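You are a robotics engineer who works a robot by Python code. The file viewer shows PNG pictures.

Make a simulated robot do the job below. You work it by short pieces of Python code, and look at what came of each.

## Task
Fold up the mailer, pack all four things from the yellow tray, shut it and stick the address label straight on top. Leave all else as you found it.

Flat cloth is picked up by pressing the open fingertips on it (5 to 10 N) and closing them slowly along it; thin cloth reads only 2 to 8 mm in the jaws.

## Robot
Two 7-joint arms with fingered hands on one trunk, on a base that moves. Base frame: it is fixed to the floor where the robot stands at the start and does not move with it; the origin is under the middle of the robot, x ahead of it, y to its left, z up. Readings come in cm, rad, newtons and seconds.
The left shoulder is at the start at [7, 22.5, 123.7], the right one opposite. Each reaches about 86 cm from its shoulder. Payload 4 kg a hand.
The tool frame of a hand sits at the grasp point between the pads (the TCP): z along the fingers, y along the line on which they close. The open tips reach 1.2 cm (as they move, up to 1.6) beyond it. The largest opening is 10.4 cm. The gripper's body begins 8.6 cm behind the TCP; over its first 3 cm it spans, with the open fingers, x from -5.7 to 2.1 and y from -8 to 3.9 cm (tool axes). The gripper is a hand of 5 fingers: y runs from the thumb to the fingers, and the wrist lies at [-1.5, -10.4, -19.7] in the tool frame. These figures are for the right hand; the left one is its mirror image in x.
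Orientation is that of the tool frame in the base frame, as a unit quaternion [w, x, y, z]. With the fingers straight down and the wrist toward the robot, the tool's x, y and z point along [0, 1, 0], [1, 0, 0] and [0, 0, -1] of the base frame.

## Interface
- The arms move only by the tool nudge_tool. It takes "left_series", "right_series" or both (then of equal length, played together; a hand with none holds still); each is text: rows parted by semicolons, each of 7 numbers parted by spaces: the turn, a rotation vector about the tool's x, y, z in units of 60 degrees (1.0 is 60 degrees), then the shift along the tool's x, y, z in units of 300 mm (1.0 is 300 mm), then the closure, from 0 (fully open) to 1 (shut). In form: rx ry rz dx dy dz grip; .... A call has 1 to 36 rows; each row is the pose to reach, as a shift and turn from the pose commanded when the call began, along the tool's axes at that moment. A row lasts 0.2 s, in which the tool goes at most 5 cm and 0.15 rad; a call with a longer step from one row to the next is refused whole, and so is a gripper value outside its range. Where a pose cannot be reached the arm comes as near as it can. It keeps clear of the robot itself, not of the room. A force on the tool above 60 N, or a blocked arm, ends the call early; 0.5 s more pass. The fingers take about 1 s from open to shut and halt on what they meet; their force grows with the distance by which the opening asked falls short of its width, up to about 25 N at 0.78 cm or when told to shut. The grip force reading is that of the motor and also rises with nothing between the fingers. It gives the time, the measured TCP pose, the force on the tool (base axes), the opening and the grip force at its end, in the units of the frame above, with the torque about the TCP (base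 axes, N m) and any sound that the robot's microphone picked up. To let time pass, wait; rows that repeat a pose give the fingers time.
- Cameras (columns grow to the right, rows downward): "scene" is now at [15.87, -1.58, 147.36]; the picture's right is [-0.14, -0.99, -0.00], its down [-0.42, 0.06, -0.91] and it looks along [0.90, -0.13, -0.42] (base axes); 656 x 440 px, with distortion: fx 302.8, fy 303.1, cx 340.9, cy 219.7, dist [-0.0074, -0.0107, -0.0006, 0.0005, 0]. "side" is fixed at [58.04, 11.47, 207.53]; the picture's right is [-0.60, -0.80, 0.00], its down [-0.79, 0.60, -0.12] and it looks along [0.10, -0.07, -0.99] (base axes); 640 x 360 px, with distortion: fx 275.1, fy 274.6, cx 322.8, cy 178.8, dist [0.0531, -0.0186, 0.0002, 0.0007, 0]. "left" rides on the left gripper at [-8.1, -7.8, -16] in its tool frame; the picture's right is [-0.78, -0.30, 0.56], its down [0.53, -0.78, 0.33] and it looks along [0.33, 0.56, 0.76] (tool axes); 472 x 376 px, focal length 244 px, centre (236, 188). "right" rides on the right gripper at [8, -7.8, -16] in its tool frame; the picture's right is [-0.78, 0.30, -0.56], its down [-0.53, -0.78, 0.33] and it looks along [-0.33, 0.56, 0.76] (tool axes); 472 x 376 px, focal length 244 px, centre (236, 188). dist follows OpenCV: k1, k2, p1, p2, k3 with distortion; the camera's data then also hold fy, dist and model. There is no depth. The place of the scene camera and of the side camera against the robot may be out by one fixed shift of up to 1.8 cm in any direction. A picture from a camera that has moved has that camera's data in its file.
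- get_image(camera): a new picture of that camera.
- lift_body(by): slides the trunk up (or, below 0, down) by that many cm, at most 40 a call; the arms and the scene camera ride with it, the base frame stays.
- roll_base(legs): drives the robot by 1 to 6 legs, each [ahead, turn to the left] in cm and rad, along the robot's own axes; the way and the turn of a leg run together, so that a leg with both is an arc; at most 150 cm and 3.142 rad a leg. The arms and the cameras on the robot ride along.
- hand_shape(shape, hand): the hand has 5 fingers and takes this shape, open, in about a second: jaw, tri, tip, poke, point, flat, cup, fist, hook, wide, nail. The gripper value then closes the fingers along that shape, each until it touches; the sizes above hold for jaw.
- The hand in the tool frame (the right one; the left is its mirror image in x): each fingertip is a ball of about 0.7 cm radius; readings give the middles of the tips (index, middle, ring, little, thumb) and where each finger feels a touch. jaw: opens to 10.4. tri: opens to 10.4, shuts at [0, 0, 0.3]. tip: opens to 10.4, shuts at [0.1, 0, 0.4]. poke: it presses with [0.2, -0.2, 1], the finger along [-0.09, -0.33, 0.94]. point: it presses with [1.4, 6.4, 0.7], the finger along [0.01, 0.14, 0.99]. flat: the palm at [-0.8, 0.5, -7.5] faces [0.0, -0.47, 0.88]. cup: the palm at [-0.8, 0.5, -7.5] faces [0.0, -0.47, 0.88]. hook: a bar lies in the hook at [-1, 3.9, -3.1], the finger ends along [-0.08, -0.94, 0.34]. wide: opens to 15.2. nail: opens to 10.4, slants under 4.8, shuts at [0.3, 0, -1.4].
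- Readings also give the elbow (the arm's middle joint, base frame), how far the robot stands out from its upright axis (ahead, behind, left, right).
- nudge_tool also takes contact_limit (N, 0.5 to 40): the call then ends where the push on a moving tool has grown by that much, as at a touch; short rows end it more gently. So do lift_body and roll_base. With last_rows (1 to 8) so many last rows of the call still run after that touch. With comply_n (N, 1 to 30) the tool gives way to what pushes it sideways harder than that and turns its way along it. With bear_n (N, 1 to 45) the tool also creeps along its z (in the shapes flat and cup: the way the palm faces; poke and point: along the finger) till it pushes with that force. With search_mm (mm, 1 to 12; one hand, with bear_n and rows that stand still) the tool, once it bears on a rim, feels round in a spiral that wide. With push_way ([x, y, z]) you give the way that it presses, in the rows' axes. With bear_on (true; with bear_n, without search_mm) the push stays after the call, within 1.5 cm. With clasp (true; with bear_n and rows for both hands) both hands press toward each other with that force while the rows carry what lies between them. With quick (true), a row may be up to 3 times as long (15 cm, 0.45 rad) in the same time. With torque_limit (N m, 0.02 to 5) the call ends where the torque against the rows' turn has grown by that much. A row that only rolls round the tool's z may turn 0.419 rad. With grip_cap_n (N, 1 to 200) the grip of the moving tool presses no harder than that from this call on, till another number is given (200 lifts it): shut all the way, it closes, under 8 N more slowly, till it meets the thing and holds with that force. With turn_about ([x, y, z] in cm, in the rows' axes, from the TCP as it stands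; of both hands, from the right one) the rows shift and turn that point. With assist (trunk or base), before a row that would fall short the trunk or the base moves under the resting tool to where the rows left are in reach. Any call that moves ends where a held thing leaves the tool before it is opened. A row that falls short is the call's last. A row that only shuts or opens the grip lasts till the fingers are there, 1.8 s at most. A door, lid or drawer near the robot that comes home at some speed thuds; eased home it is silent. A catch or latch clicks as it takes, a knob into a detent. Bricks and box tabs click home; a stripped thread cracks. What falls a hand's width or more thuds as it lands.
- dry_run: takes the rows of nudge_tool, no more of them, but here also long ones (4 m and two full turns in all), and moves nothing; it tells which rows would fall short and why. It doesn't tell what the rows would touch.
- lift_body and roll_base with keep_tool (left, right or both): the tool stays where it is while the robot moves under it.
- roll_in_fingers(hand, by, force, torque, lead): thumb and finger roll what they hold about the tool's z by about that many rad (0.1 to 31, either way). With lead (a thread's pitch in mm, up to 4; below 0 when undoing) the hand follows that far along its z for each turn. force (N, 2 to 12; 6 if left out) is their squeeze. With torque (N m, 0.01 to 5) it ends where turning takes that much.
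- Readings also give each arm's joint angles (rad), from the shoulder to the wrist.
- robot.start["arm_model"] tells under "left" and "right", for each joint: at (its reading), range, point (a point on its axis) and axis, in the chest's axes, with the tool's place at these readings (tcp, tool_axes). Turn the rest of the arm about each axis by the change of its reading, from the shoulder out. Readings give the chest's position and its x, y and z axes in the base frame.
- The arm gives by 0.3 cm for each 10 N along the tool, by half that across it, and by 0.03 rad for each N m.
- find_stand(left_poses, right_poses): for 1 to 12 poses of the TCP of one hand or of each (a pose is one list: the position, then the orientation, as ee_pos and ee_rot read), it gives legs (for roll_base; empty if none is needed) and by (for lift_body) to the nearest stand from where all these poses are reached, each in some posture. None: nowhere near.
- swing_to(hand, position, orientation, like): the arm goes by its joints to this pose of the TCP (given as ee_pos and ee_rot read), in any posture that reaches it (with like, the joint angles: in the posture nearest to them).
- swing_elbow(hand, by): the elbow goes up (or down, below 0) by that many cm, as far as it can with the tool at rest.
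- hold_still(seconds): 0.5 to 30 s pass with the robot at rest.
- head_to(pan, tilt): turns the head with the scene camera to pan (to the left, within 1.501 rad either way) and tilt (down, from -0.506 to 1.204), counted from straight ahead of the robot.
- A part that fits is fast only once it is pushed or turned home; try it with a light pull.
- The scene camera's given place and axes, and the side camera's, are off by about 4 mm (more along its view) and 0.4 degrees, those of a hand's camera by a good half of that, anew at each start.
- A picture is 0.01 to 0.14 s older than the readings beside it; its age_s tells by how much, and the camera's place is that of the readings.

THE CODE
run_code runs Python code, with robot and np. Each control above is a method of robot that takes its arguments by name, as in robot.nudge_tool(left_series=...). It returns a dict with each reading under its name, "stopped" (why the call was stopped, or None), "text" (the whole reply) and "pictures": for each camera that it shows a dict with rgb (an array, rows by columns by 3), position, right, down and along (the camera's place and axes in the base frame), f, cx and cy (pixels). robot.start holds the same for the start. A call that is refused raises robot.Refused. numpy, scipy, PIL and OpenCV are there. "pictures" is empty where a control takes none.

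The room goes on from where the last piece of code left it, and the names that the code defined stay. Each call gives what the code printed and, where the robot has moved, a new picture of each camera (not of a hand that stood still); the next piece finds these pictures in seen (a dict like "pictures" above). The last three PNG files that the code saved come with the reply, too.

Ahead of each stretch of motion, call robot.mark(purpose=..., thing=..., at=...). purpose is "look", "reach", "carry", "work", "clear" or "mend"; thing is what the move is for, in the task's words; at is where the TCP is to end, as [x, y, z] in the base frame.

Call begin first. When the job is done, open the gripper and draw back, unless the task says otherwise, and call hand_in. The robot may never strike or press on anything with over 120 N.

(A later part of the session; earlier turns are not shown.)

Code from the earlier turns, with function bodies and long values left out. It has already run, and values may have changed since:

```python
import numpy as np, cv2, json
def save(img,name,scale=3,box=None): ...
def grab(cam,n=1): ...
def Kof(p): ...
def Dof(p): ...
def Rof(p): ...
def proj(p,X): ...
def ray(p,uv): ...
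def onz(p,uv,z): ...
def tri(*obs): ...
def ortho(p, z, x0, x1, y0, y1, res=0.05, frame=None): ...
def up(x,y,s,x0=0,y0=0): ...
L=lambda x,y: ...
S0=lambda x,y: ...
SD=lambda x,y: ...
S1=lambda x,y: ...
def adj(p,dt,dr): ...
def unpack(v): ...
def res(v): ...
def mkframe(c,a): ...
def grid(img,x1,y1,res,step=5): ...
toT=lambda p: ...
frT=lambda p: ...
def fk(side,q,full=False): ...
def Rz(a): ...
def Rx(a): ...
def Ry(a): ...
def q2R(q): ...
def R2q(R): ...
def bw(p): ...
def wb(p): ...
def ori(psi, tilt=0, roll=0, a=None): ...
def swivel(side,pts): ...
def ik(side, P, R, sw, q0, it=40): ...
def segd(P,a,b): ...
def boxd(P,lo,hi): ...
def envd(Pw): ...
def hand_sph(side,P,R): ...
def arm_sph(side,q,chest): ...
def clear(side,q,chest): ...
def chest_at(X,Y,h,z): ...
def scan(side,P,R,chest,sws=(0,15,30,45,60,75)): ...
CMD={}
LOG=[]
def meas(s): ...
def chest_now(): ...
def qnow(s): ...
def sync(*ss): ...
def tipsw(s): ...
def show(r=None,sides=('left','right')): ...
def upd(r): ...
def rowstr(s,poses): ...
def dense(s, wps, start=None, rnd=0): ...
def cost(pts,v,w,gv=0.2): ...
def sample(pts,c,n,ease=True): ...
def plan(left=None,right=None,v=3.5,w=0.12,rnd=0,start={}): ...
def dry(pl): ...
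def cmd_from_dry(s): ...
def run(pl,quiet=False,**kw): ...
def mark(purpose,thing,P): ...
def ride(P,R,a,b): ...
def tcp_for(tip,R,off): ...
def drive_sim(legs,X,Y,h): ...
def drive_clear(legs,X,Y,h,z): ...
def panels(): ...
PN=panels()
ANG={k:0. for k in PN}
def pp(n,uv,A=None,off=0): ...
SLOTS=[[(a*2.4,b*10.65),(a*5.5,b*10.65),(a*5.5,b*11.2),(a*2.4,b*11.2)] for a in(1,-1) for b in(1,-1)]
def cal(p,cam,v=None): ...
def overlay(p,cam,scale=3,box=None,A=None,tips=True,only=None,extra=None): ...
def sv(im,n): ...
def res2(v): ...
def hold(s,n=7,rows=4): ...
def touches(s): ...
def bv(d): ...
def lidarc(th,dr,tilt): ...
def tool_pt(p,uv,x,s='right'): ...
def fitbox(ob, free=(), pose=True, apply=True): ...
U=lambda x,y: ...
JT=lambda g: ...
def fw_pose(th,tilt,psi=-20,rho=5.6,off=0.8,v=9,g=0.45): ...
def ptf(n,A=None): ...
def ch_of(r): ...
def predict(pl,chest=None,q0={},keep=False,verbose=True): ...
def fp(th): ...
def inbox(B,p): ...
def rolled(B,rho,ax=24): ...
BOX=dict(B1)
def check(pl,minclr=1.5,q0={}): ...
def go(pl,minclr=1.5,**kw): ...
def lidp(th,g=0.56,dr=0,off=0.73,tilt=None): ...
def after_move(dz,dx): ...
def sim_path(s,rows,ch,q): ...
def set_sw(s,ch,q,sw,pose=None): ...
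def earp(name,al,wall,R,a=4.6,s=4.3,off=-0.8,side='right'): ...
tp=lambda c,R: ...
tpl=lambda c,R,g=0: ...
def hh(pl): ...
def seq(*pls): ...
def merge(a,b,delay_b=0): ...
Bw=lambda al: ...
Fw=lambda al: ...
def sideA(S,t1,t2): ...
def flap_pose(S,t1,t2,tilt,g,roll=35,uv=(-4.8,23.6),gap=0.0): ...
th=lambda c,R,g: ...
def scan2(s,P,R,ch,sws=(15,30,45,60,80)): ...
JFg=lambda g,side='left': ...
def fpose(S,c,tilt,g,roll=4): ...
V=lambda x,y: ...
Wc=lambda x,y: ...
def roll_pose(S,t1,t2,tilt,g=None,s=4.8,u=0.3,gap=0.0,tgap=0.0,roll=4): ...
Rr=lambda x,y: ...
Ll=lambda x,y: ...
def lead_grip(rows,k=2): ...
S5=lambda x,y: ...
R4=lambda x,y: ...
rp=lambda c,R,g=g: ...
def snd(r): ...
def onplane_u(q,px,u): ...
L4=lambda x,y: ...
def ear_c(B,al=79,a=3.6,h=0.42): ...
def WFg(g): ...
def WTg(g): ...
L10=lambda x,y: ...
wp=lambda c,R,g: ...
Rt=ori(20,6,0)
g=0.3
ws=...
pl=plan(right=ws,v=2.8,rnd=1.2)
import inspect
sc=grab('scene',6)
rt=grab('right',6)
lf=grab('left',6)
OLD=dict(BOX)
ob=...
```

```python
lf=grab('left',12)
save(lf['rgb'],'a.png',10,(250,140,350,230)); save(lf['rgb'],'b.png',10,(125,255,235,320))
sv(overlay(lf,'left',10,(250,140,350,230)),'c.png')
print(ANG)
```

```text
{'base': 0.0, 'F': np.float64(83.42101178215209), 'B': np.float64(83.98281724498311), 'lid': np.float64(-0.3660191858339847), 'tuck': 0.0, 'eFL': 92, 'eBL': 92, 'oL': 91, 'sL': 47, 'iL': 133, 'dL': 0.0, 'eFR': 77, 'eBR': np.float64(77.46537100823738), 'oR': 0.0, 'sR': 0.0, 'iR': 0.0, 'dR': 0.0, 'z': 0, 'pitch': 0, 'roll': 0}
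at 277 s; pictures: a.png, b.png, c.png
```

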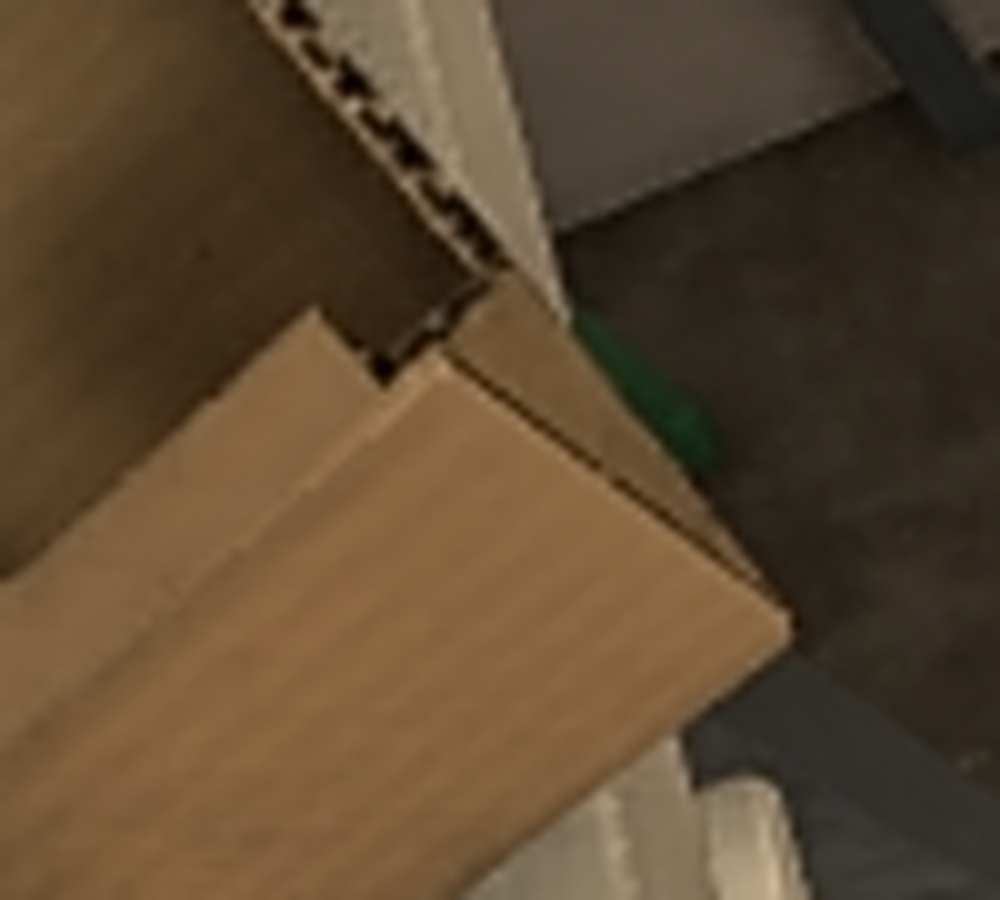

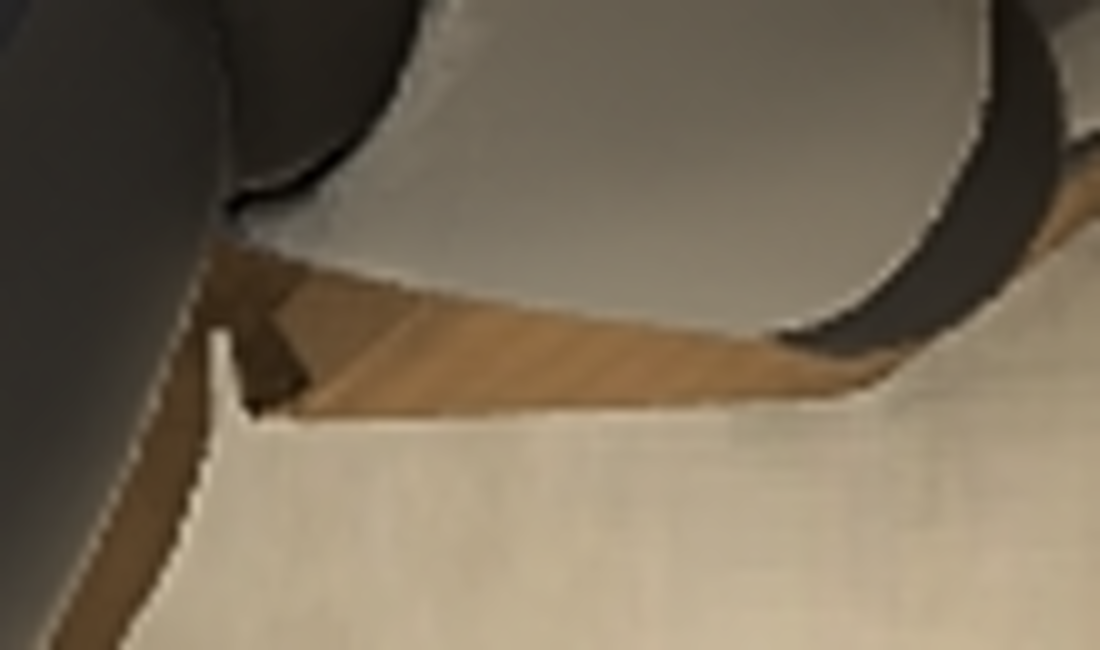

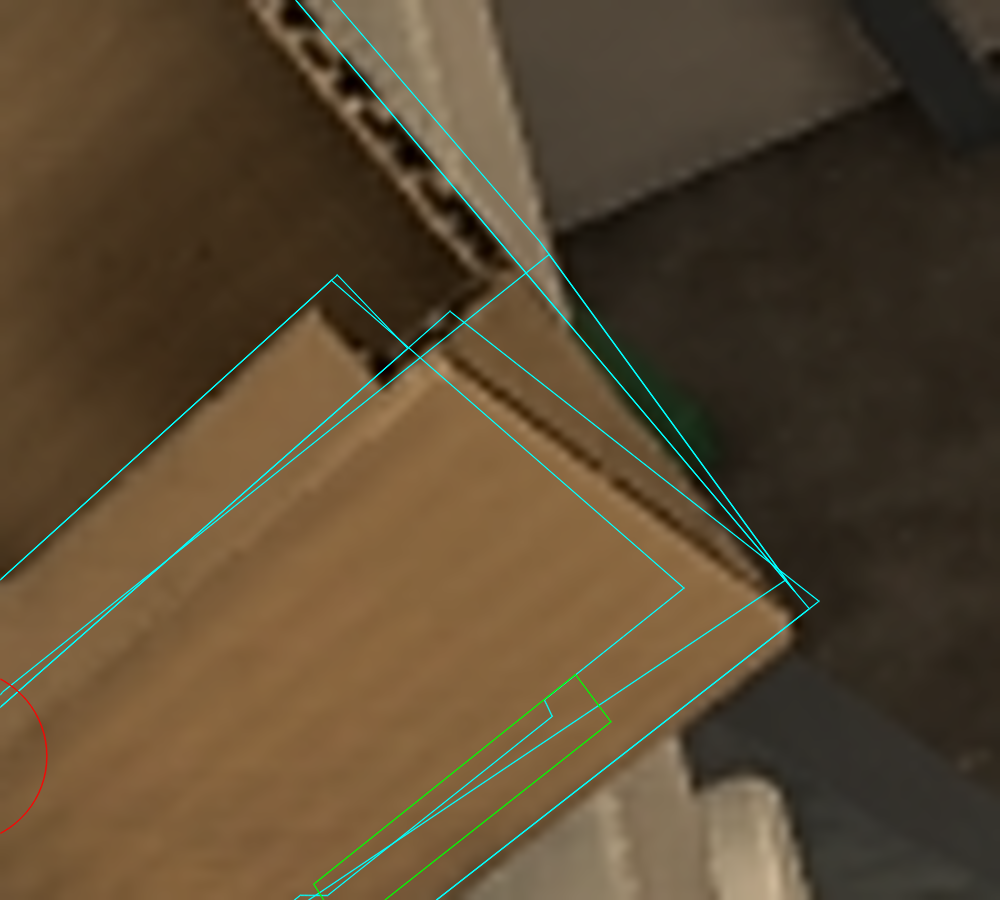

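```python
for L in LOG[-26:]:
    try:
        print(L['clock'],'|',str(L['stopped'])[:30],'| L',np.round((np.array(L['left_ee_pos'])-OLD['c'])@Rz(OLD['a']),2),np.round(np.array(L['left_contact_force'])@Rz(OLD['a']),1),L['left_grip_width'],L['left_gripper_force'],'| R',np.round((np.array(L['right_ee_pos'])-OLD['c'])@Rz(OLD['a']),2),np.round(np.array(L['right_contact_force'])@Rz(OLD['a']),1),L['right_grip_width'])
    except Exception as e: print(e, list(L.keys())[:10])
```

```text
226.9 | None | L [ 0.52 26.83  9.  ] [ 0.9 -0.5  0.5] 5.67 0.1 | R [-5.42 -4.16  1.51] [-3.3 -1.4 21.5] 0.0
228.2 | None | L [-0.41 29.7   4.62] [ 0.1 -0.8  0.9] 4.64 0.1 | R [-5.42 -4.13  1.5 ] [-2.4 -1.3 22.3] 9.59
232.1 | None | L [-1.3  12.45  8.27] [-0.8 -0.1  4.4] 5.73 0.1 | R [-5.46 -4.15  1.49] [-2.6 -1.1 21. ] 9.59
234.6 | None | L [-1.1  12.45  8.25] [-1.3  1.1  3.7] 5.59 0.0 | R [-5.72 -6.98 10.46] [-0.1  0.3  0.4] 0.0
235.5 | None | L [-1.06 12.42  8.19] [-1.2 -0.1  3.4] 5.6 0.1 | R [-5.75 -7.03 10.43] [-0.5 -1.   0.7] 12.63
236.9 | None | L [-1.02 12.45  8.18] [-0.4  1.   3.3] 5.58 0.2 | R [-5.16 -7.11  9.02] [-0.3 -0.1 -1. ] 13.15
239.7 | None | L [-0.99 12.44  8.15] [-1.2  1.7  4.2] 5.55 0.0 | R [-7.6  -6.94  5.27] [ 0.3 -0.3  0.2] 12.77
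241.9 | None | L [-1.03 12.46  7.98] [0.5 1.  2.9] 5.56 0.1 | R [-6.36 -7.29  5.6 ] [-0.4  0.1  0. ] 10.78
244.0 | None | L [-1.14 11.37  6.89] [0.1 0.4 8.4] 3.96 0.1 | R [-6.4  -7.23  5.67] [-0.4  0.8 -0.4] 10.82
246.5 | None | L [-1.27 11.37  6.77] [-1. -1.  7.] 3.89 0.1 | R [-7.04 -1.83  3.19] [0.1 0.2 0. ] 10.82
248.3 | None | L [-1.34 11.43  6.51] [-0.1 -1.4  2. ] 4.02 0.0 | R [-6.53 -1.91  2.57] [-3.6 -0.7 19.2] 10.56
250.5 | stopped in row 8 (left hand):  | L [-1.42 11.16  5.44] [-0.8 -1.2  3.4] 3.41 5.4 | R [-6.83 -1.92  2.71] [-7.  -0.  20.1] 10.78
252.8 | None | L [-1.47 11.42  5.3 ] [-3.4 -6.2 17.8] 3.38 5.4 | R [-6.89 -1.91  2.49] [-7.4 -0.5 19. ] 10.85
254.3 | None | L [-1.47 11.44  5.27] [-3.2 -7.1 18.1] 3.38 5.1 | R [-6.84 -1.93  2.49] [-7.  -0.9 18.6] 10.85
255.6 | None | L [-1.24 11.2   5.63] [-0.1 -1.2  0.7] 3.57 0.1 | R [-6.8  -1.91  2.56] [-6.3 -1.  19.3] 10.77
258.1 | None | L [-1.14 11.2   5.6 ] [0.2 0.1 1.6] 3.56 0.0 | R [-1.23 -7.38  8.59] [0.1 0.1 0.3] 12.75
260.4 | None | L [-1.16 11.2   5.57] [-0.4  0.   1. ] 3.64 0.0 | R [-3.43 -7.39  6.64] [-1.3 -0.2  3.2] 13.23
261.7 | None | L [-1.19 11.21  5.58] [ 1.7 -0.2  1.3] 3.77 0.0 | R [-3.41 -7.5   6.62] [-2.9 -0.   6.4] 13.29
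263.4 | None | L [-1.19 11.33  5.48] [ 0.3 -0.2  0.3] 3.57 0.0 | R [-3.24 -7.38  6.07] [-1.4  0.5  4.7] 12.81
264.8 | stopped in row 5 (right hand): | L [-1.06 11.52  5.17] [-0.6  1.1  0.4] 1.81 22.5 | R [-3.15 -7.5   5.81] [ 0.2 -0.   1.1] 12.82
267.8 | None | L [-1.1  11.55  5.19] [ 0.5 -0.6  2.5] 1.77 0.7 | R [-11.79   9.15   8.87] [-0.3 -0.9 -0.3] 10.66
269.1 | None | L [-1.11 11.61  5.27] [-1.1 -0.3 -0.9] 1.29 14.4 | R [-11.78   9.13   8.86] [ 0.1 -0.9  0.4] 10.66
270.0 | None | L [-1.09 11.61  5.26] [0.2 0.5 0. ] 1.29 13.7 | R [-11.41   9.46   7.94] [0.2 0.2 0.7] 10.66
271.8 | None | L [-1.14 11.69  5.12] [ 3.2  3.5 -0.5] 1.03 13.8 | R [-11.31   9.58   7.33] [-6.3 -3.8 21.5] 10.7
273.7 | None | L [-1.13 11.81  5.22] [4.6 3.4 0.4] 0.98 13.8 | R [-11.28   9.75   6.98] [-12.1  -5.6  33.8] 10.68
276.9 | None | L [-1.21 11.5   5.25] [ 0.1  0.8 -0.2] 0.79 14.3 | R [-3.7  -7.47 10.1 ] [-0.3 -0.6 -0.1] 13.24
at 277 s; pictures: none, as the robot has not moved
```

```python
R1=ori(-25,-2.5,2)
c0=ear_c(84,77.5,a=4.1); c1=ear_c(91,78,a=4.1)+[0,0.05,-0.2]
print(c0,c1, wb(CMD['right'][0]+CMD['right'][1]@WFg(0.13)))
pl=plan(right=[wp(c0+[0,0.05,1.5],R1,0.13),wp(c0+[0,0.05,0.1],R1,0.13)],v=2.0,rnd=0.6)
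pl2=plan(right=[wp(c1,R1,0.13)],v=0.4,start={'right':pl['right'][-1]})
pl={'right':pl['right']+pl2['right']}
print('thumb',wb(pl['right'][-1][0]+R1@WTg(0.13)))
hh(pl)
mark('work','back wall of the mailer',pl['right'][-1][0])
r=go(pl); snd(r); print(touches('right'),touches('left'))
r=hold('right',10,4); snd(r); print(touches('right'))
sc=grab('scene',3); rt=grab('right',3); lf=grab('left',3)
sv(overlay(sc,'scene',5,(240,190,460,380)),'a.png'); sv(overlay(rt,'right',2.5),'b.png')
```

```text
[  4.13 -12.19   7.24] [  3.27 -12.1    6.59] [  0.63 -11.1   10.3 ]
thumb [-9.91 -5.66  7.43]
 hand-hand (9.2, 5, (np.int64(9), np.int64(5)))
 pred right 6 rows clr (10.0, 'wall', 0) jm (0.52, 4, 0) ikerr 0.000 sw 32
 dry: every row is in reach
t 278.6 stopped: None chest z 143.8
   left_touch : [[-0.67, 0.76, 0.41], [1.04, 0.59, 0.32], [2.71, 0.25, 0.04], None, [-0.08, -0.28, 0.2]]
   right_touch : [[0.35, 8.12, -0.34], [-0.7, 7.15, -0.18], None, None, None]
   right joints allow a turn about the tool's z of : [1.222, -4.014]
  left box [-1.3  11.19  5.26] err [ 0.07 -0.12 -0.03] rot 0.003 F [ 0.75 -0.51 -0.6 ] w 0.74 gf 13.6 sw 134 clr 12.9 board q [ 1.39 -0.02 -2.56  1.42  2.38  0.11 -0.92]
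  right box [-3.19 -8.88  6.75] err [ 0.03 -0.09  0.44] rot 0.006 F [0.66 0.62 4.8 ] w 13.28 gf 0.0 sw 32 clr 10.4 wall q [-0.21  0.4  -0.22  1.89 -0.02 -1.06  0.71]
   sound: []
[([0.35, 8.12, -0.34], [4.32, -12.02, 6.8]), ([-0.7, 7.15, -0.18], [2.99, -12.55, 6.63]), None, None, None] [([-0.67, 0.76, 0.41], [-2.03, 10.52, 4.8]), ([1.04, 0.59, 0.32], [-0.32, 10.48, 5.01]), ([2.71, 0.25, 0.04], [1.36, 10.61, 5.41]), None, ([-0.08, -0.28, 0.2], [-1.33, 11.48, 5.06])]
t 279.6 stopped: None chest z 143.74
   left_mean force : [0.84, -0.38, 0.0]
   left_touch : [[-0.63, 0.76, 0.43], [1.03, 0.5, 0.35], [2.61, 0.28, 0.03], None, [-0.02, -0.28, 0.2]]
   right_mean force : [-1.2, -1.16, 7.13]
   right_still pressing with : 10
   right_touch : [[0.28, 7.99, -0.17], [-0.72, 7.17, -0.18], None, None, None]
   right joints allow a turn about the tool's z of : [1.222, -4.014]
  left box [-1.34 11.2   5.28] err [ 0.04 -0.11 -0.01] rot 0.004 F [-0.36 -0.88 -0.3 ] w 0.75 gf 14.1 sw 134 clr 12.8 board q [ 1.39 -0.02 -2.56  1.42  2.38  0.11 -0.92]
  right box [-3.1  -9.06  6.56] err [ 0.13 -0.16  0.65] rot 0.000 F [-2.09  0.48  8.2 ] w 13.19 gf 0.0 sw 31 clr 10.6 wall q [-0.22  0.4  -0.22  1.88 -0.04 -1.05  0.72]
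   sound: []
[([0.28, 7.99, -0.17], [4.25, -12.21, 6.56]), ([-0.72, 7.17, -0.18], [3.08, -12.77, 6.55]), None, None, None]
at 280 s; pictures: scene, right, side, a.png, b.png
```

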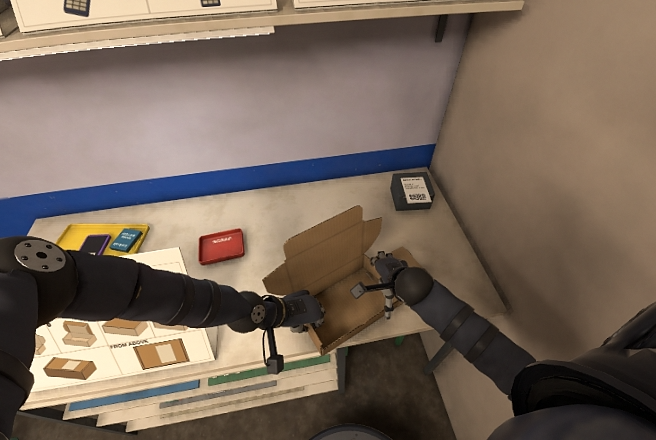

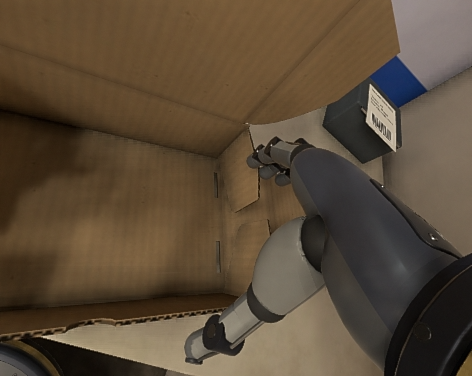

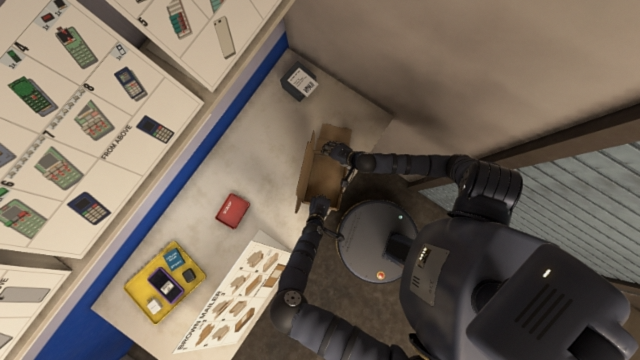

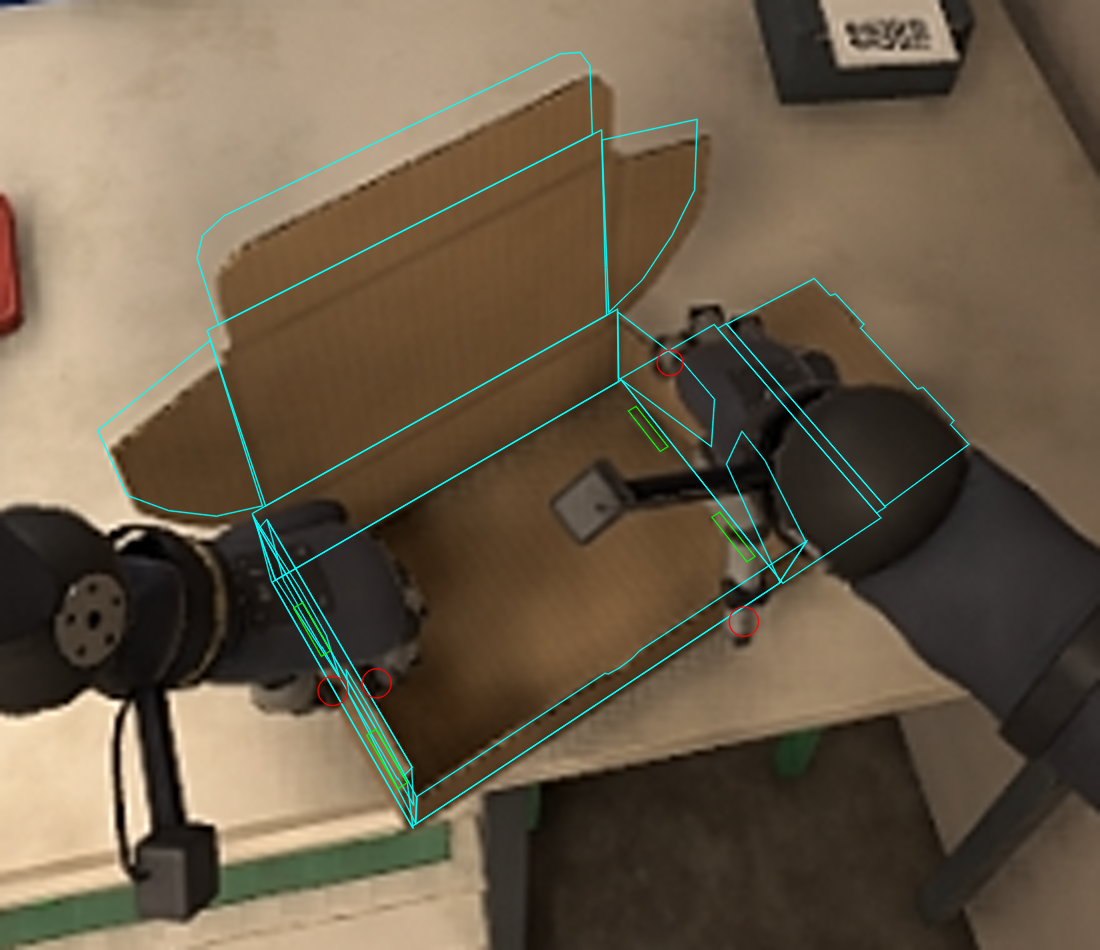

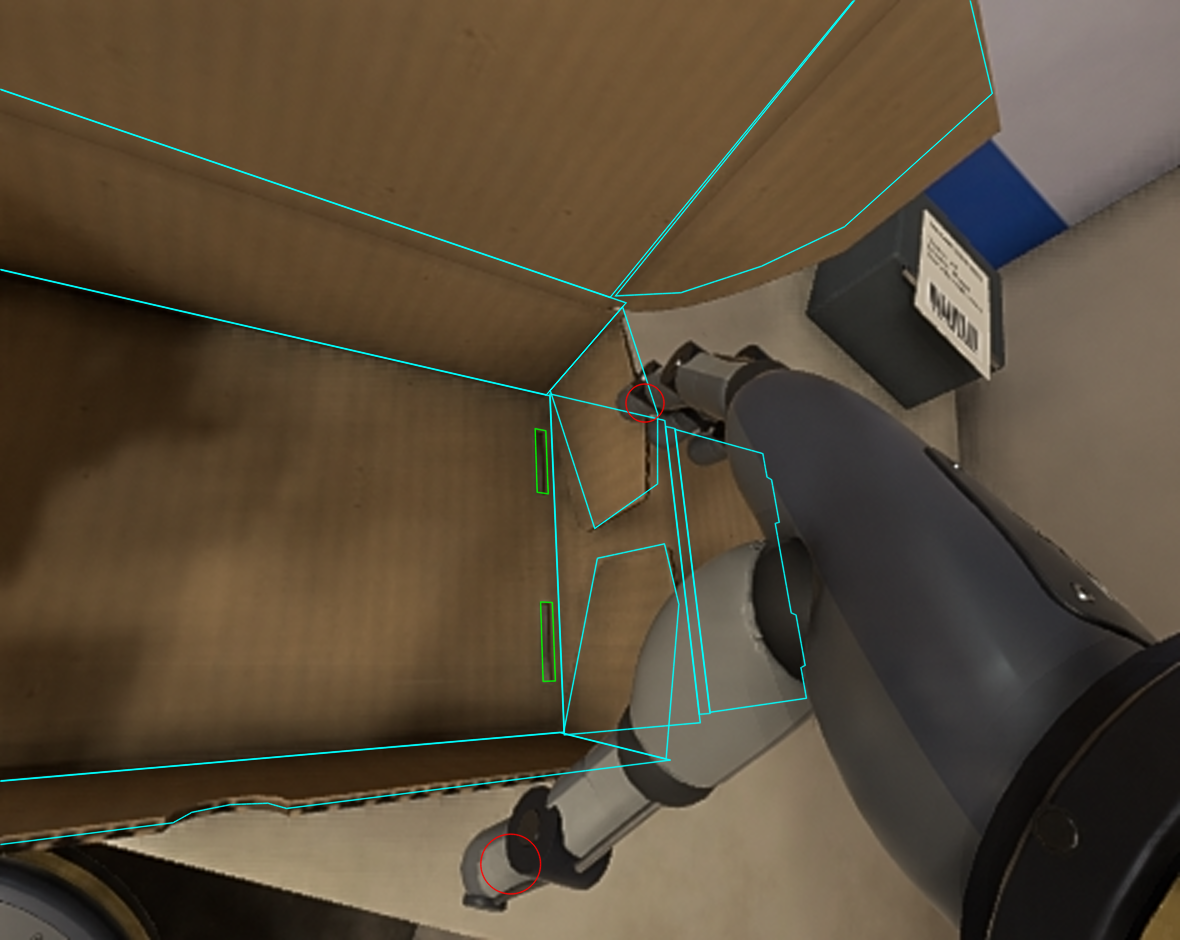

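```python
fitbox([(sc,'scene','dR',(26,-16.45),S5(710,135)),(sc,'scene','dL',(26,16.45),S5(110,452))],free=('B',),pose=False,apply=False)
CMD['right']=cmd_from_dry('right')
cg=wb(CMD['right'][0]+CMD['right'][1]@WFg(0.13)); print('groove cmd',cg)
R2=ori(-30,3.5,2)
pl=plan(right=[wp(cg+[-0.1,0.05,0],R2,0.16)],v=0.6,w=0.03)
pl['right']+=[pl['right'][-1]]*2
print('thumb',wb(pl['right'][-1][0]+R2@WTg(0.16)))
mark('work','front wall of the mailer',pl['right'][-1][0])
r=go(pl,bear_n=13,bear_on=True,push_way=(CMD['right'][1].T@np.array([0,0,-1.])).tolist()); snd(r); print(touches('right'),touches('left'))
sc=grab('scene',3); rt=grab('right',3); lf=grab('left',6)
sv(overlay(sc,'scene',5,(240,190,460,380)),'a.png'); sv(overlay(rt,'right',2.5),'b.png'); save(lf['rgb'],'c.png',10,(250,140,350,230))
```

```text
centre [68.69  3.37] T [ 66.09 -18.99] ang T 21.80 shift [-0.  0.] {'B': np.float64(87.7)} res [[0.2, 0.0], [-0.0, -0.2]]
groove cmd [  3.24 -12.23   6.35]
thumb [-9.04 -4.83  5.73]
 pred right 8 rows clr (10.6, 'wall', 0) jm (0.65, 4, 0) ikerr 0.001 sw 24
 dry: every row is in reach
t 281.8 stopped: None chest z 143.89
   left_mean force : [0.86, -0.24, 0.08]
   left_touch : [[-0.53, 0.67, 0.4], [0.94, 0.49, 0.42], [2.63, 0.3, -0.05], None, [-0.05, -0.25, 0.23]]
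   right_mean force : [-2.31, -1.77, 9.35]
   right_still pressing with : 13
   right_touch : [[0.51, 7.87, -0.12], [-0.77, 6.99, 0.0], None, None, None]
   right joints allow a turn about the tool's z of : [0.873, -1.222]
  left box [-1.24 11.27  5.34] err [ 0.13 -0.03  0.05] rot 0.004 F [ 1.07 -1.97 -0.8 ] w 0.72 gf 13.8 sw 134 clr 13.0 board q [ 1.39 -0.02 -2.56  1.42  2.38  0.11 -0.92]
  right box [-2.76 -8.56  5.76] err [ 0.06 -0.14  0.69] rot 0.000 F [-2.59 -0.41 10.8 ] w 12.86 gf 0.2 sw 24 clr 11.2 wall q [-0.26  0.31 -0.21  1.85 -0.23 -0.97  0.82]
   sound: []
[([0.51, 7.87, -0.12], [4.29, -12.04, 6.43]), ([-0.77, 6.99, 0.0], [2.9, -12.71, 6.2]), None, None, None] [([-0.53, 0.67, 0.4], [-1.82, 10.67, 4.9]), ([0.94, 0.49, 0.42], [-0.34, 10.67, 4.99]), ([2.63, 0.3, -0.05], [1.32, 10.65, 5.58]), None, ([-0.05, -0.25, 0.23], [-1.24, 11.53, 5.11])]
at 282 s; pictures: scene, right, side, a.png, b.png, c.png
```

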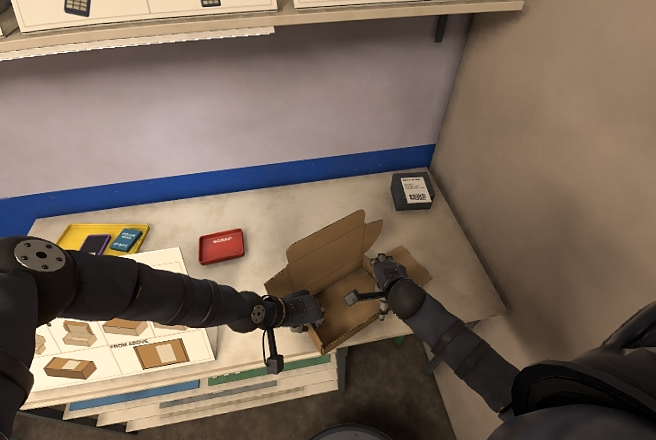

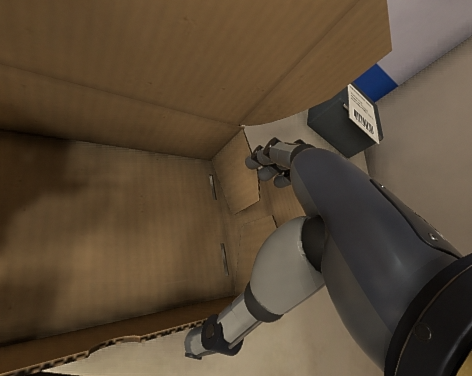

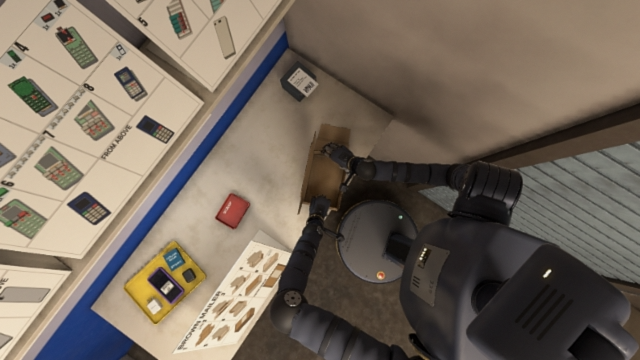

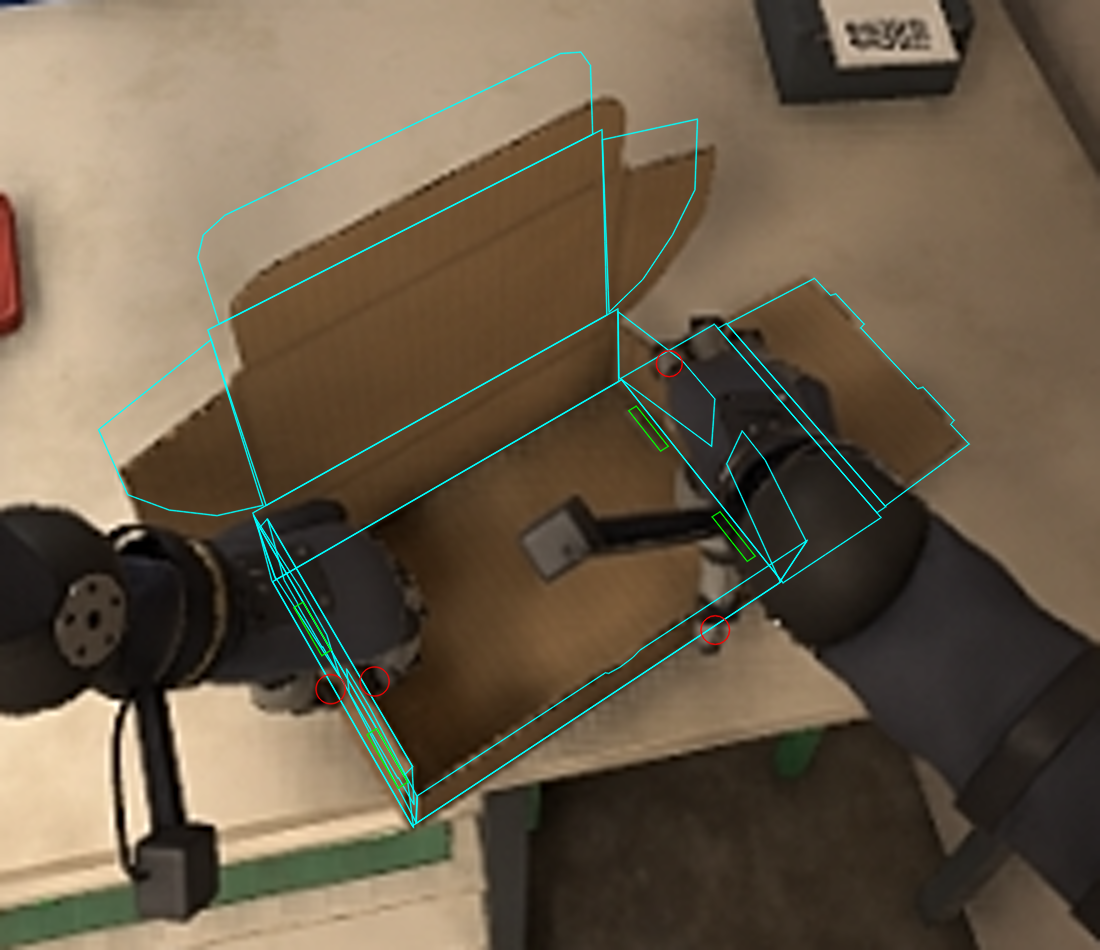

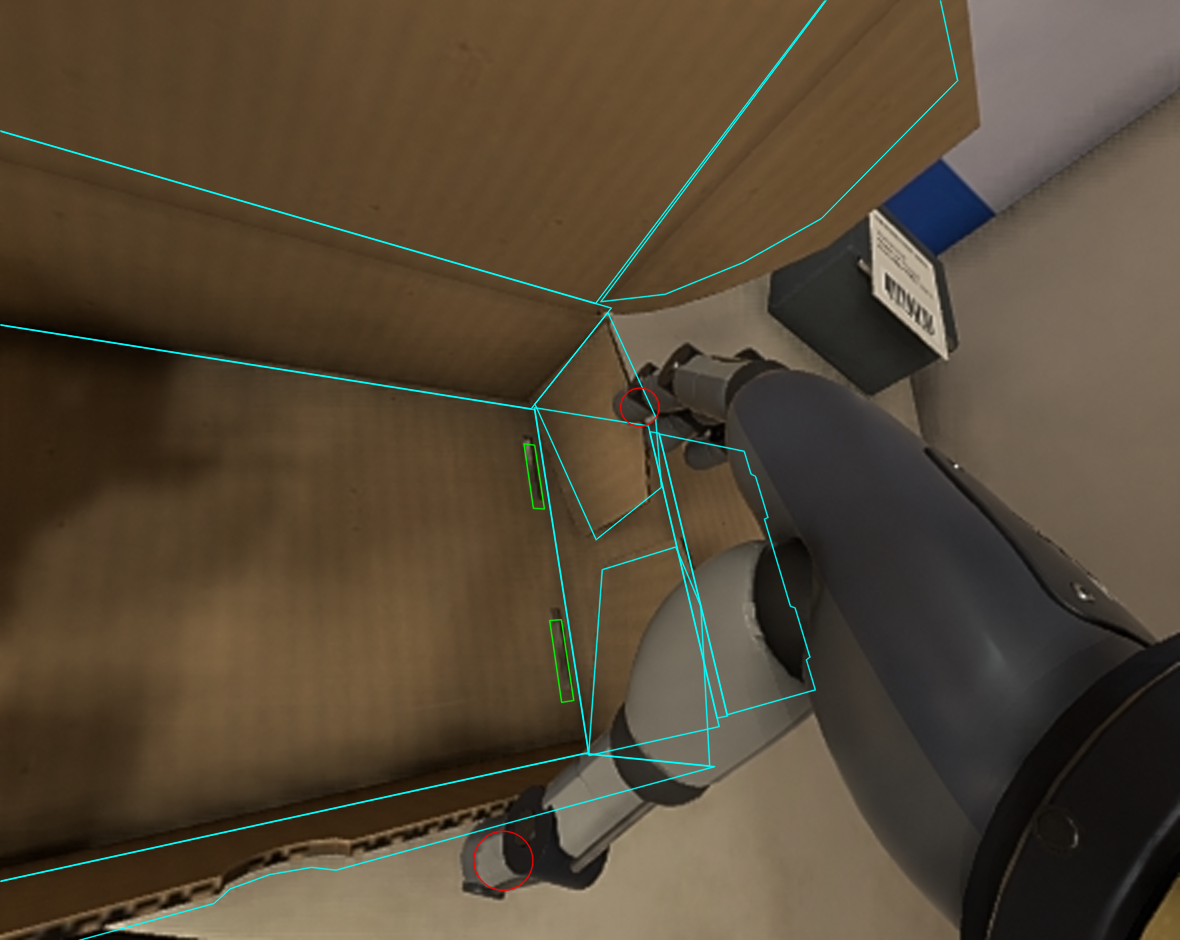

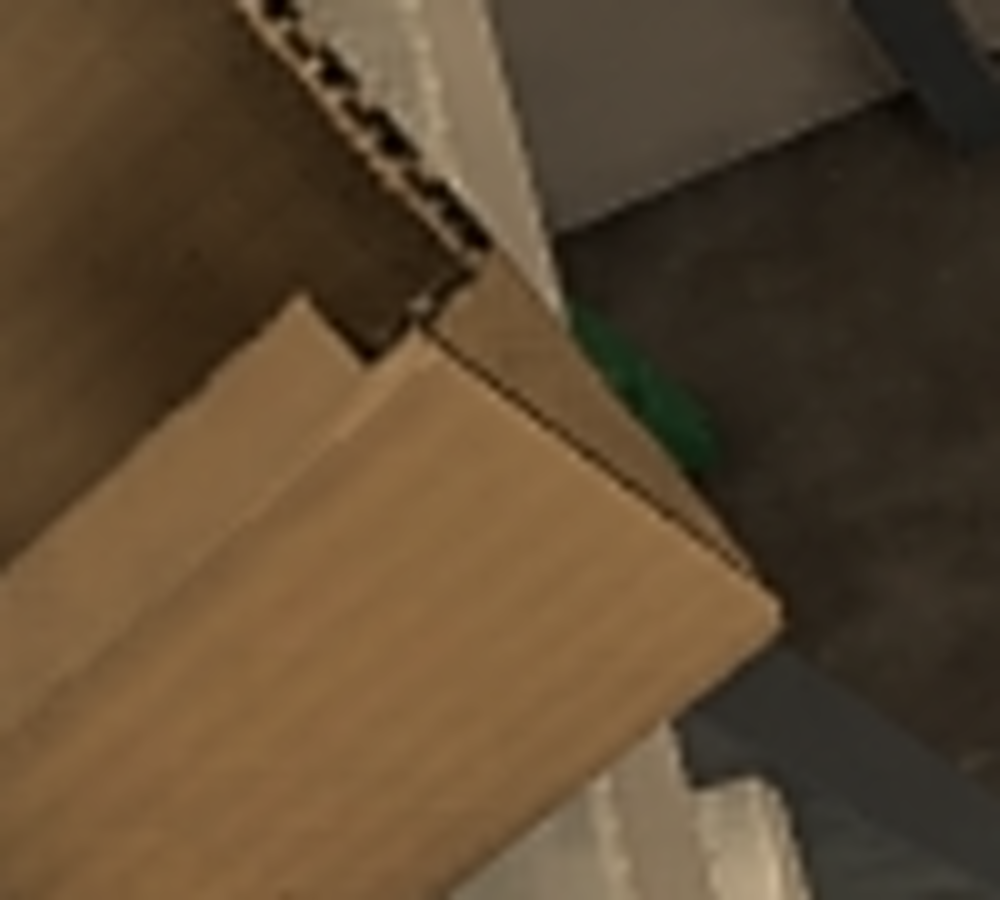

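```python
cg=wb(CMD['right'][0]+CMD['right'][1]@WFg(0.16)); print('groove cmd',cg)
R3=ori(-34.5,7,2)
pl=plan(right=[wp(cg,R3,0.17)],v=0.6,w=0.03)
pl['right']+=[pl['right'][-1]]*1
print('thumb',wb(pl['right'][-1][0]+R3@WTg(0.17))); hh(pl)
mark('work','front wall of the mailer',pl['right'][-1][0])
r=go(pl,bear_n=13,bear_on=True,push_way=(CMD['right'][1].T@np.array([0,0,-1.])).tolist()); snd(r); print(touches('right'),touches('left'))
sc=grab('scene',3); rt=grab('right',3); lf=grab('left',6)
sv(overlay(sc,'scene',5,(240,190,460,380)),'a.png'); sv(overlay(rt,'right',2.5),'b.png'); save(lf['rgb'],'c.png',10,(250,140,350,230))
```

```text
groove cmd [  3.11 -12.13   5.95]
thumb [-8.28 -3.98  4.48]
 hand-hand (5.4, 3, (np.int64(9), np.int64(5)))
 pred right 5 rows clr (11.9, 'wall', 0) jm (0.62, 2, 4) ikerr 0.000 sw 16
 dry: every row is in reach
t 283.3 stopped: None chest z 143.89
   left_touch : [[-0.71, 0.69, 0.39], [1.04, 0.57, 0.17], [2.63, 0.32, 0.01], None, [-0.01, -0.37, 0.22]]
   right_still pressing with : 13
   right_touch : [[0.38, 7.8, 0.04], [-0.84, 7.03, 0.13], None, None, [0.28, -6.0, -2.18]]
   right joints allow a turn about the tool's z of : [0.698, -1.396]
  left box [-1.23 11.25  5.3 ] err [ 0.15 -0.06  0.01] rot 0.006 F [ 2.19 -0.83  0.6 ] w 0.88 gf 14.1 sw 134 clr 12.9 board q [ 1.39 -0.02 -2.56  1.42  2.38  0.11 -0.92]
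  right box [-2.46 -8.14  5.49] err [-0.01 -0.08  0.85] rot 0.000 F [-4.14 -1.45 13.  ] w 12.67 gf 0.1 sw 17 clr 12.9 wall q [-0.26  0.23 -0.21  1.83 -0.39 -0.96  0.9 ]
   sound: []
[([0.38, 7.8, 0.04], [4.17, -12.16, 6.37]), ([-0.84, 7.03, 0.13], [2.87, -12.75, 6.15]), None, None, ([0.28, -6.0, -2.18], [-7.49, -4.49, 6.96])] [([-0.71, 0.69, 0.39], [-1.98, 10.65, 4.86]), ([1.04, 0.57, 0.17], [-0.25, 10.55, 5.21]), ([2.63, 0.32, 0.01], [1.34, 10.6, 5.49]), None, ([-0.01, -0.37, 0.22], [-1.17, 11.61, 5.08])]
at 283 s; pictures: scene, right, side, a.png, b.png, c.png
```

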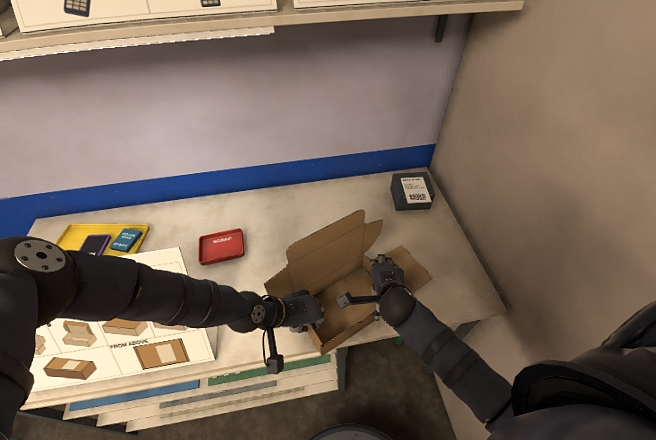

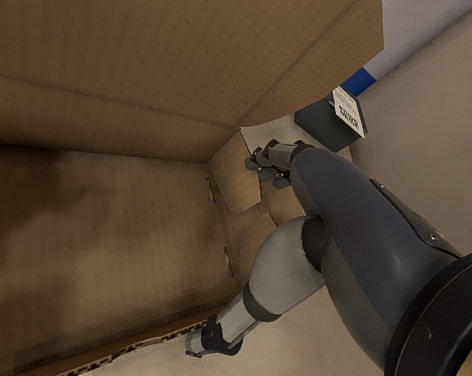

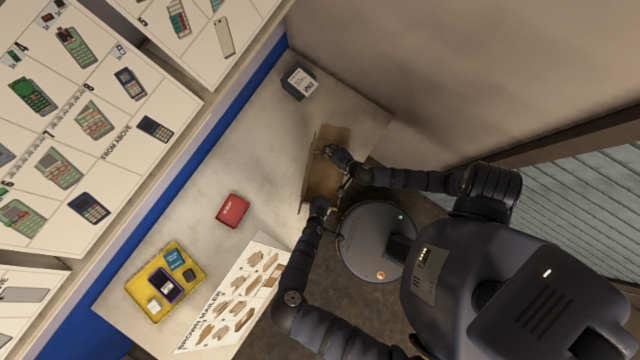

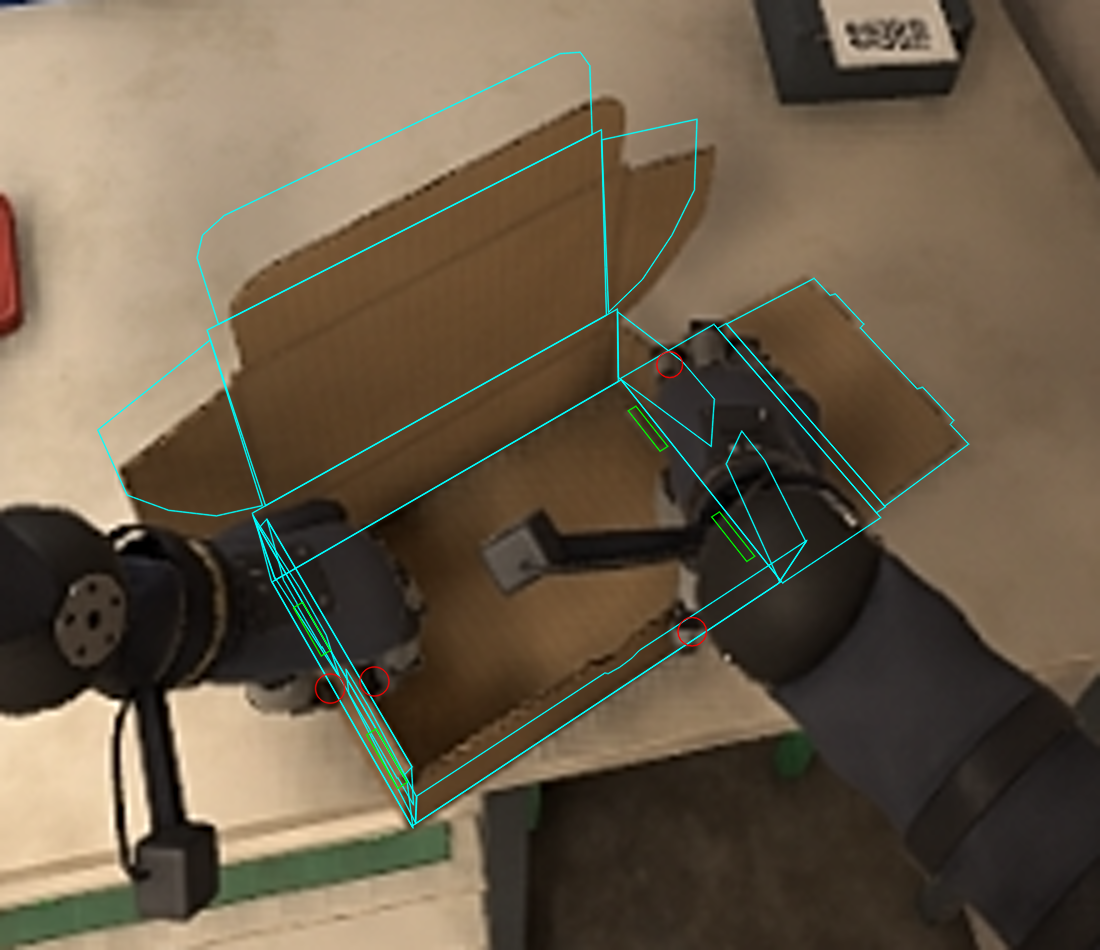

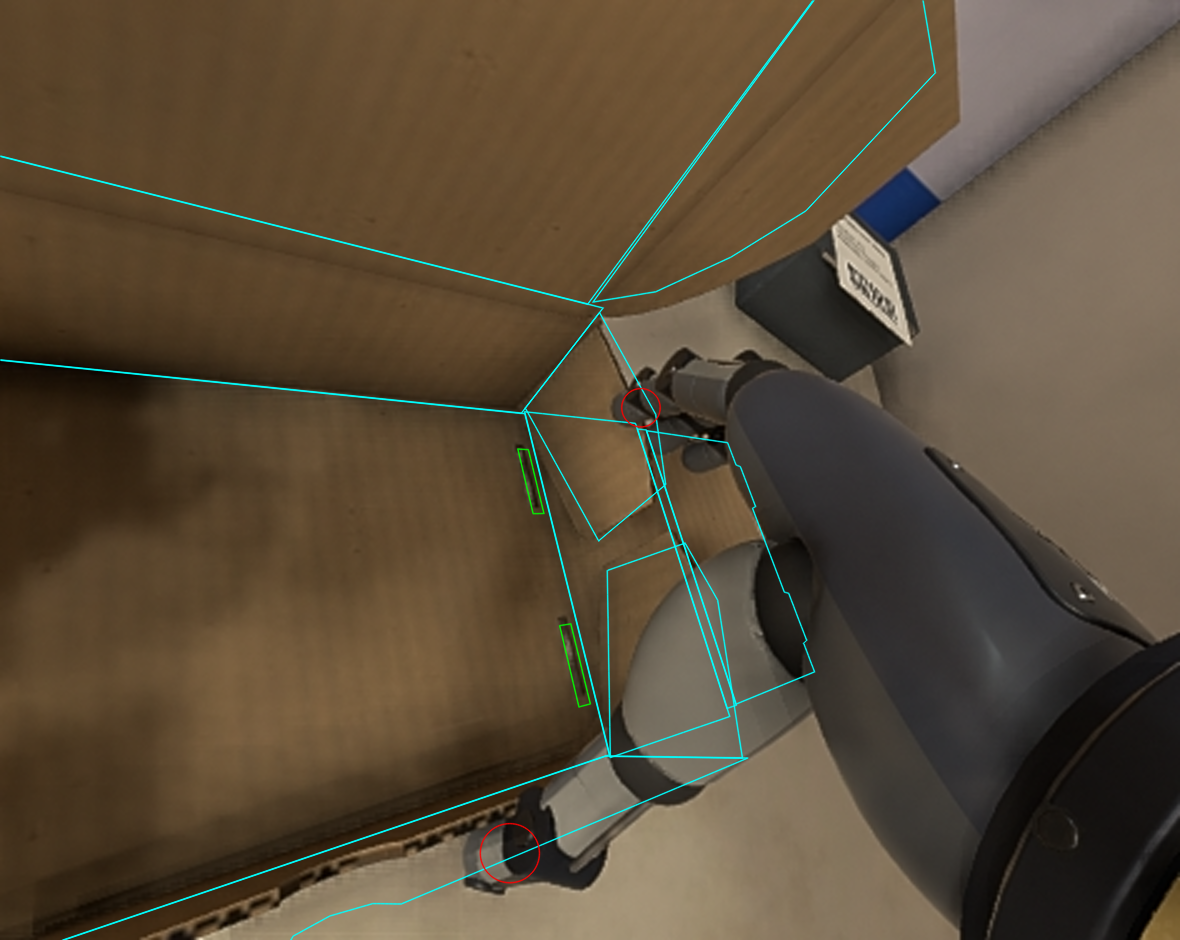

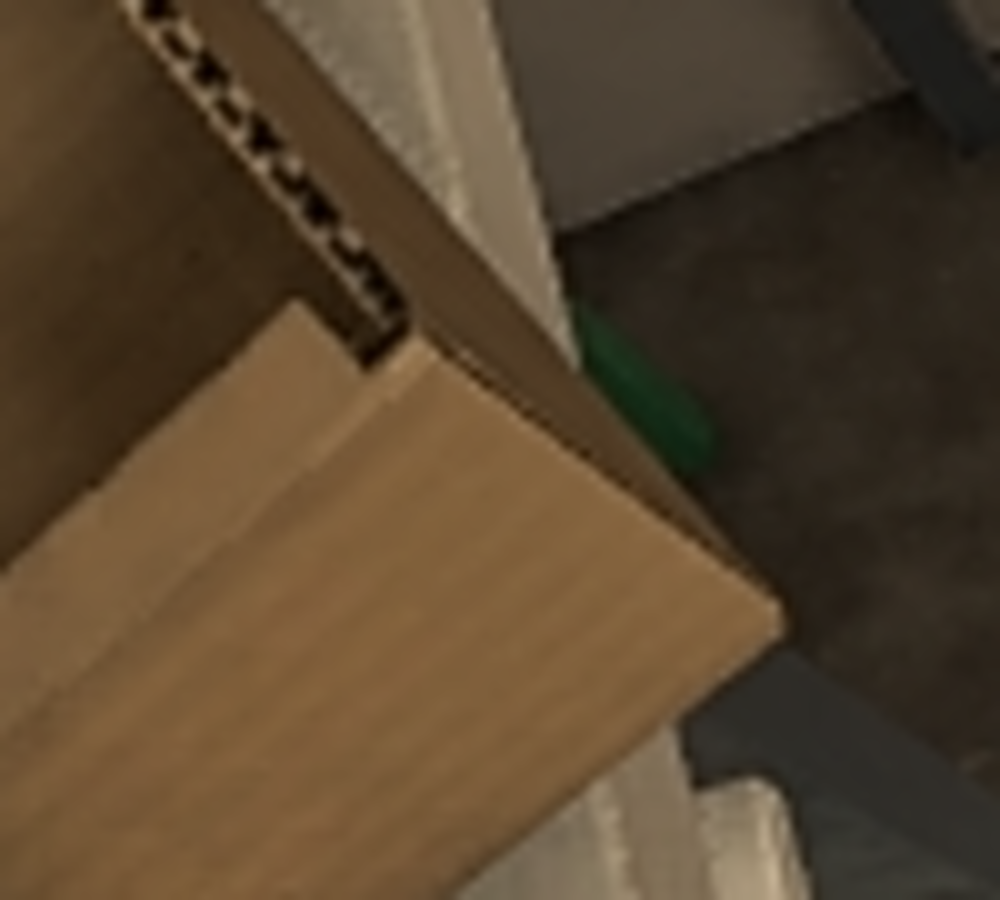

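```python
ANG['F']=91; ANG['B']=91.5
P0,RL=CMD['left']
pl=plan(left=[(P0+[0,0,-2.8],RL,1.0)],v=0.45)
hh(pl)
mark('work','left inner wall of the mailer',pl['left'][-1][0])
r=go(pl,contact_limit=40); snd(r); print(touches('right'),touches('left'))
lf=grab('left',8); save(lf['rgb'],'c.png',10,(250,120,360,230)); sv(overlay(lf,'left',2.5),'b.png')
```

```text
hand-hand (5.5, 0, (np.int64(9), np.int64(5)))
 pred left 8 rows clr (12.0, 'board', 7) jm (0.01, 3, 0) ikerr 0.000 sw 129
 dry: every row is in reach
t 285.4 stopped: None chest z 143.73
   left_touch : [[-0.58, 0.57, 0.29], [1.07, 0.46, 0.24], [2.83, 0.19, -0.11], None, [0.01, -0.4, 0.08]]
   right_still pressing with : 13
   right_touch : [[0.53, 7.72, -0.01], [-0.84, 6.93, 0.0], None, None, [0.33, -6.06, -2.24]]
   left joints allow a turn about the tool's z of : [1.396, 0.0]
  left box [-1.35 11.17  3.3 ] err [-0.03 -0.15  0.84] rot 0.000 F [-0.75  2.35 20.3 ] w 1.09 gf 13.4 sw 130 clr 12.5 board q [ 1.31 -0.01 -2.53  1.34  2.33  0.08 -0.93]
  right box [-2.31 -7.88  5.52] err [0.14 0.19 0.88] rot 0.008 F [-0.86  0.08 11.9 ] w 12.72 gf 0.0 sw 16 clr 12.9 wall q [-0.26  0.23 -0.21  1.82 -0.4  -0.95  0.91]
   sound: []
[([0.53, 7.72, -0.01], [4.32, -11.74, 6.49]), ([-0.84, 6.93, 0.0], [2.91, -12.44, 6.35]), None, None, ([0.33, -6.06, -2.24], [-7.37, -4.12, 7.0])] [([-0.58, 0.57, 0.29], [-1.98, 10.67, 2.97]), ([1.07, 0.46, 0.24], [-0.33, 10.58, 3.14]), ([2.83, 0.19, -0.11], [1.41, 10.64, 3.63]), None, ([0.01, -0.4, 0.08], [-1.29, 11.57, 3.22])]
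at 286 s; pictures: scene, left, side, c.png, b.png
```

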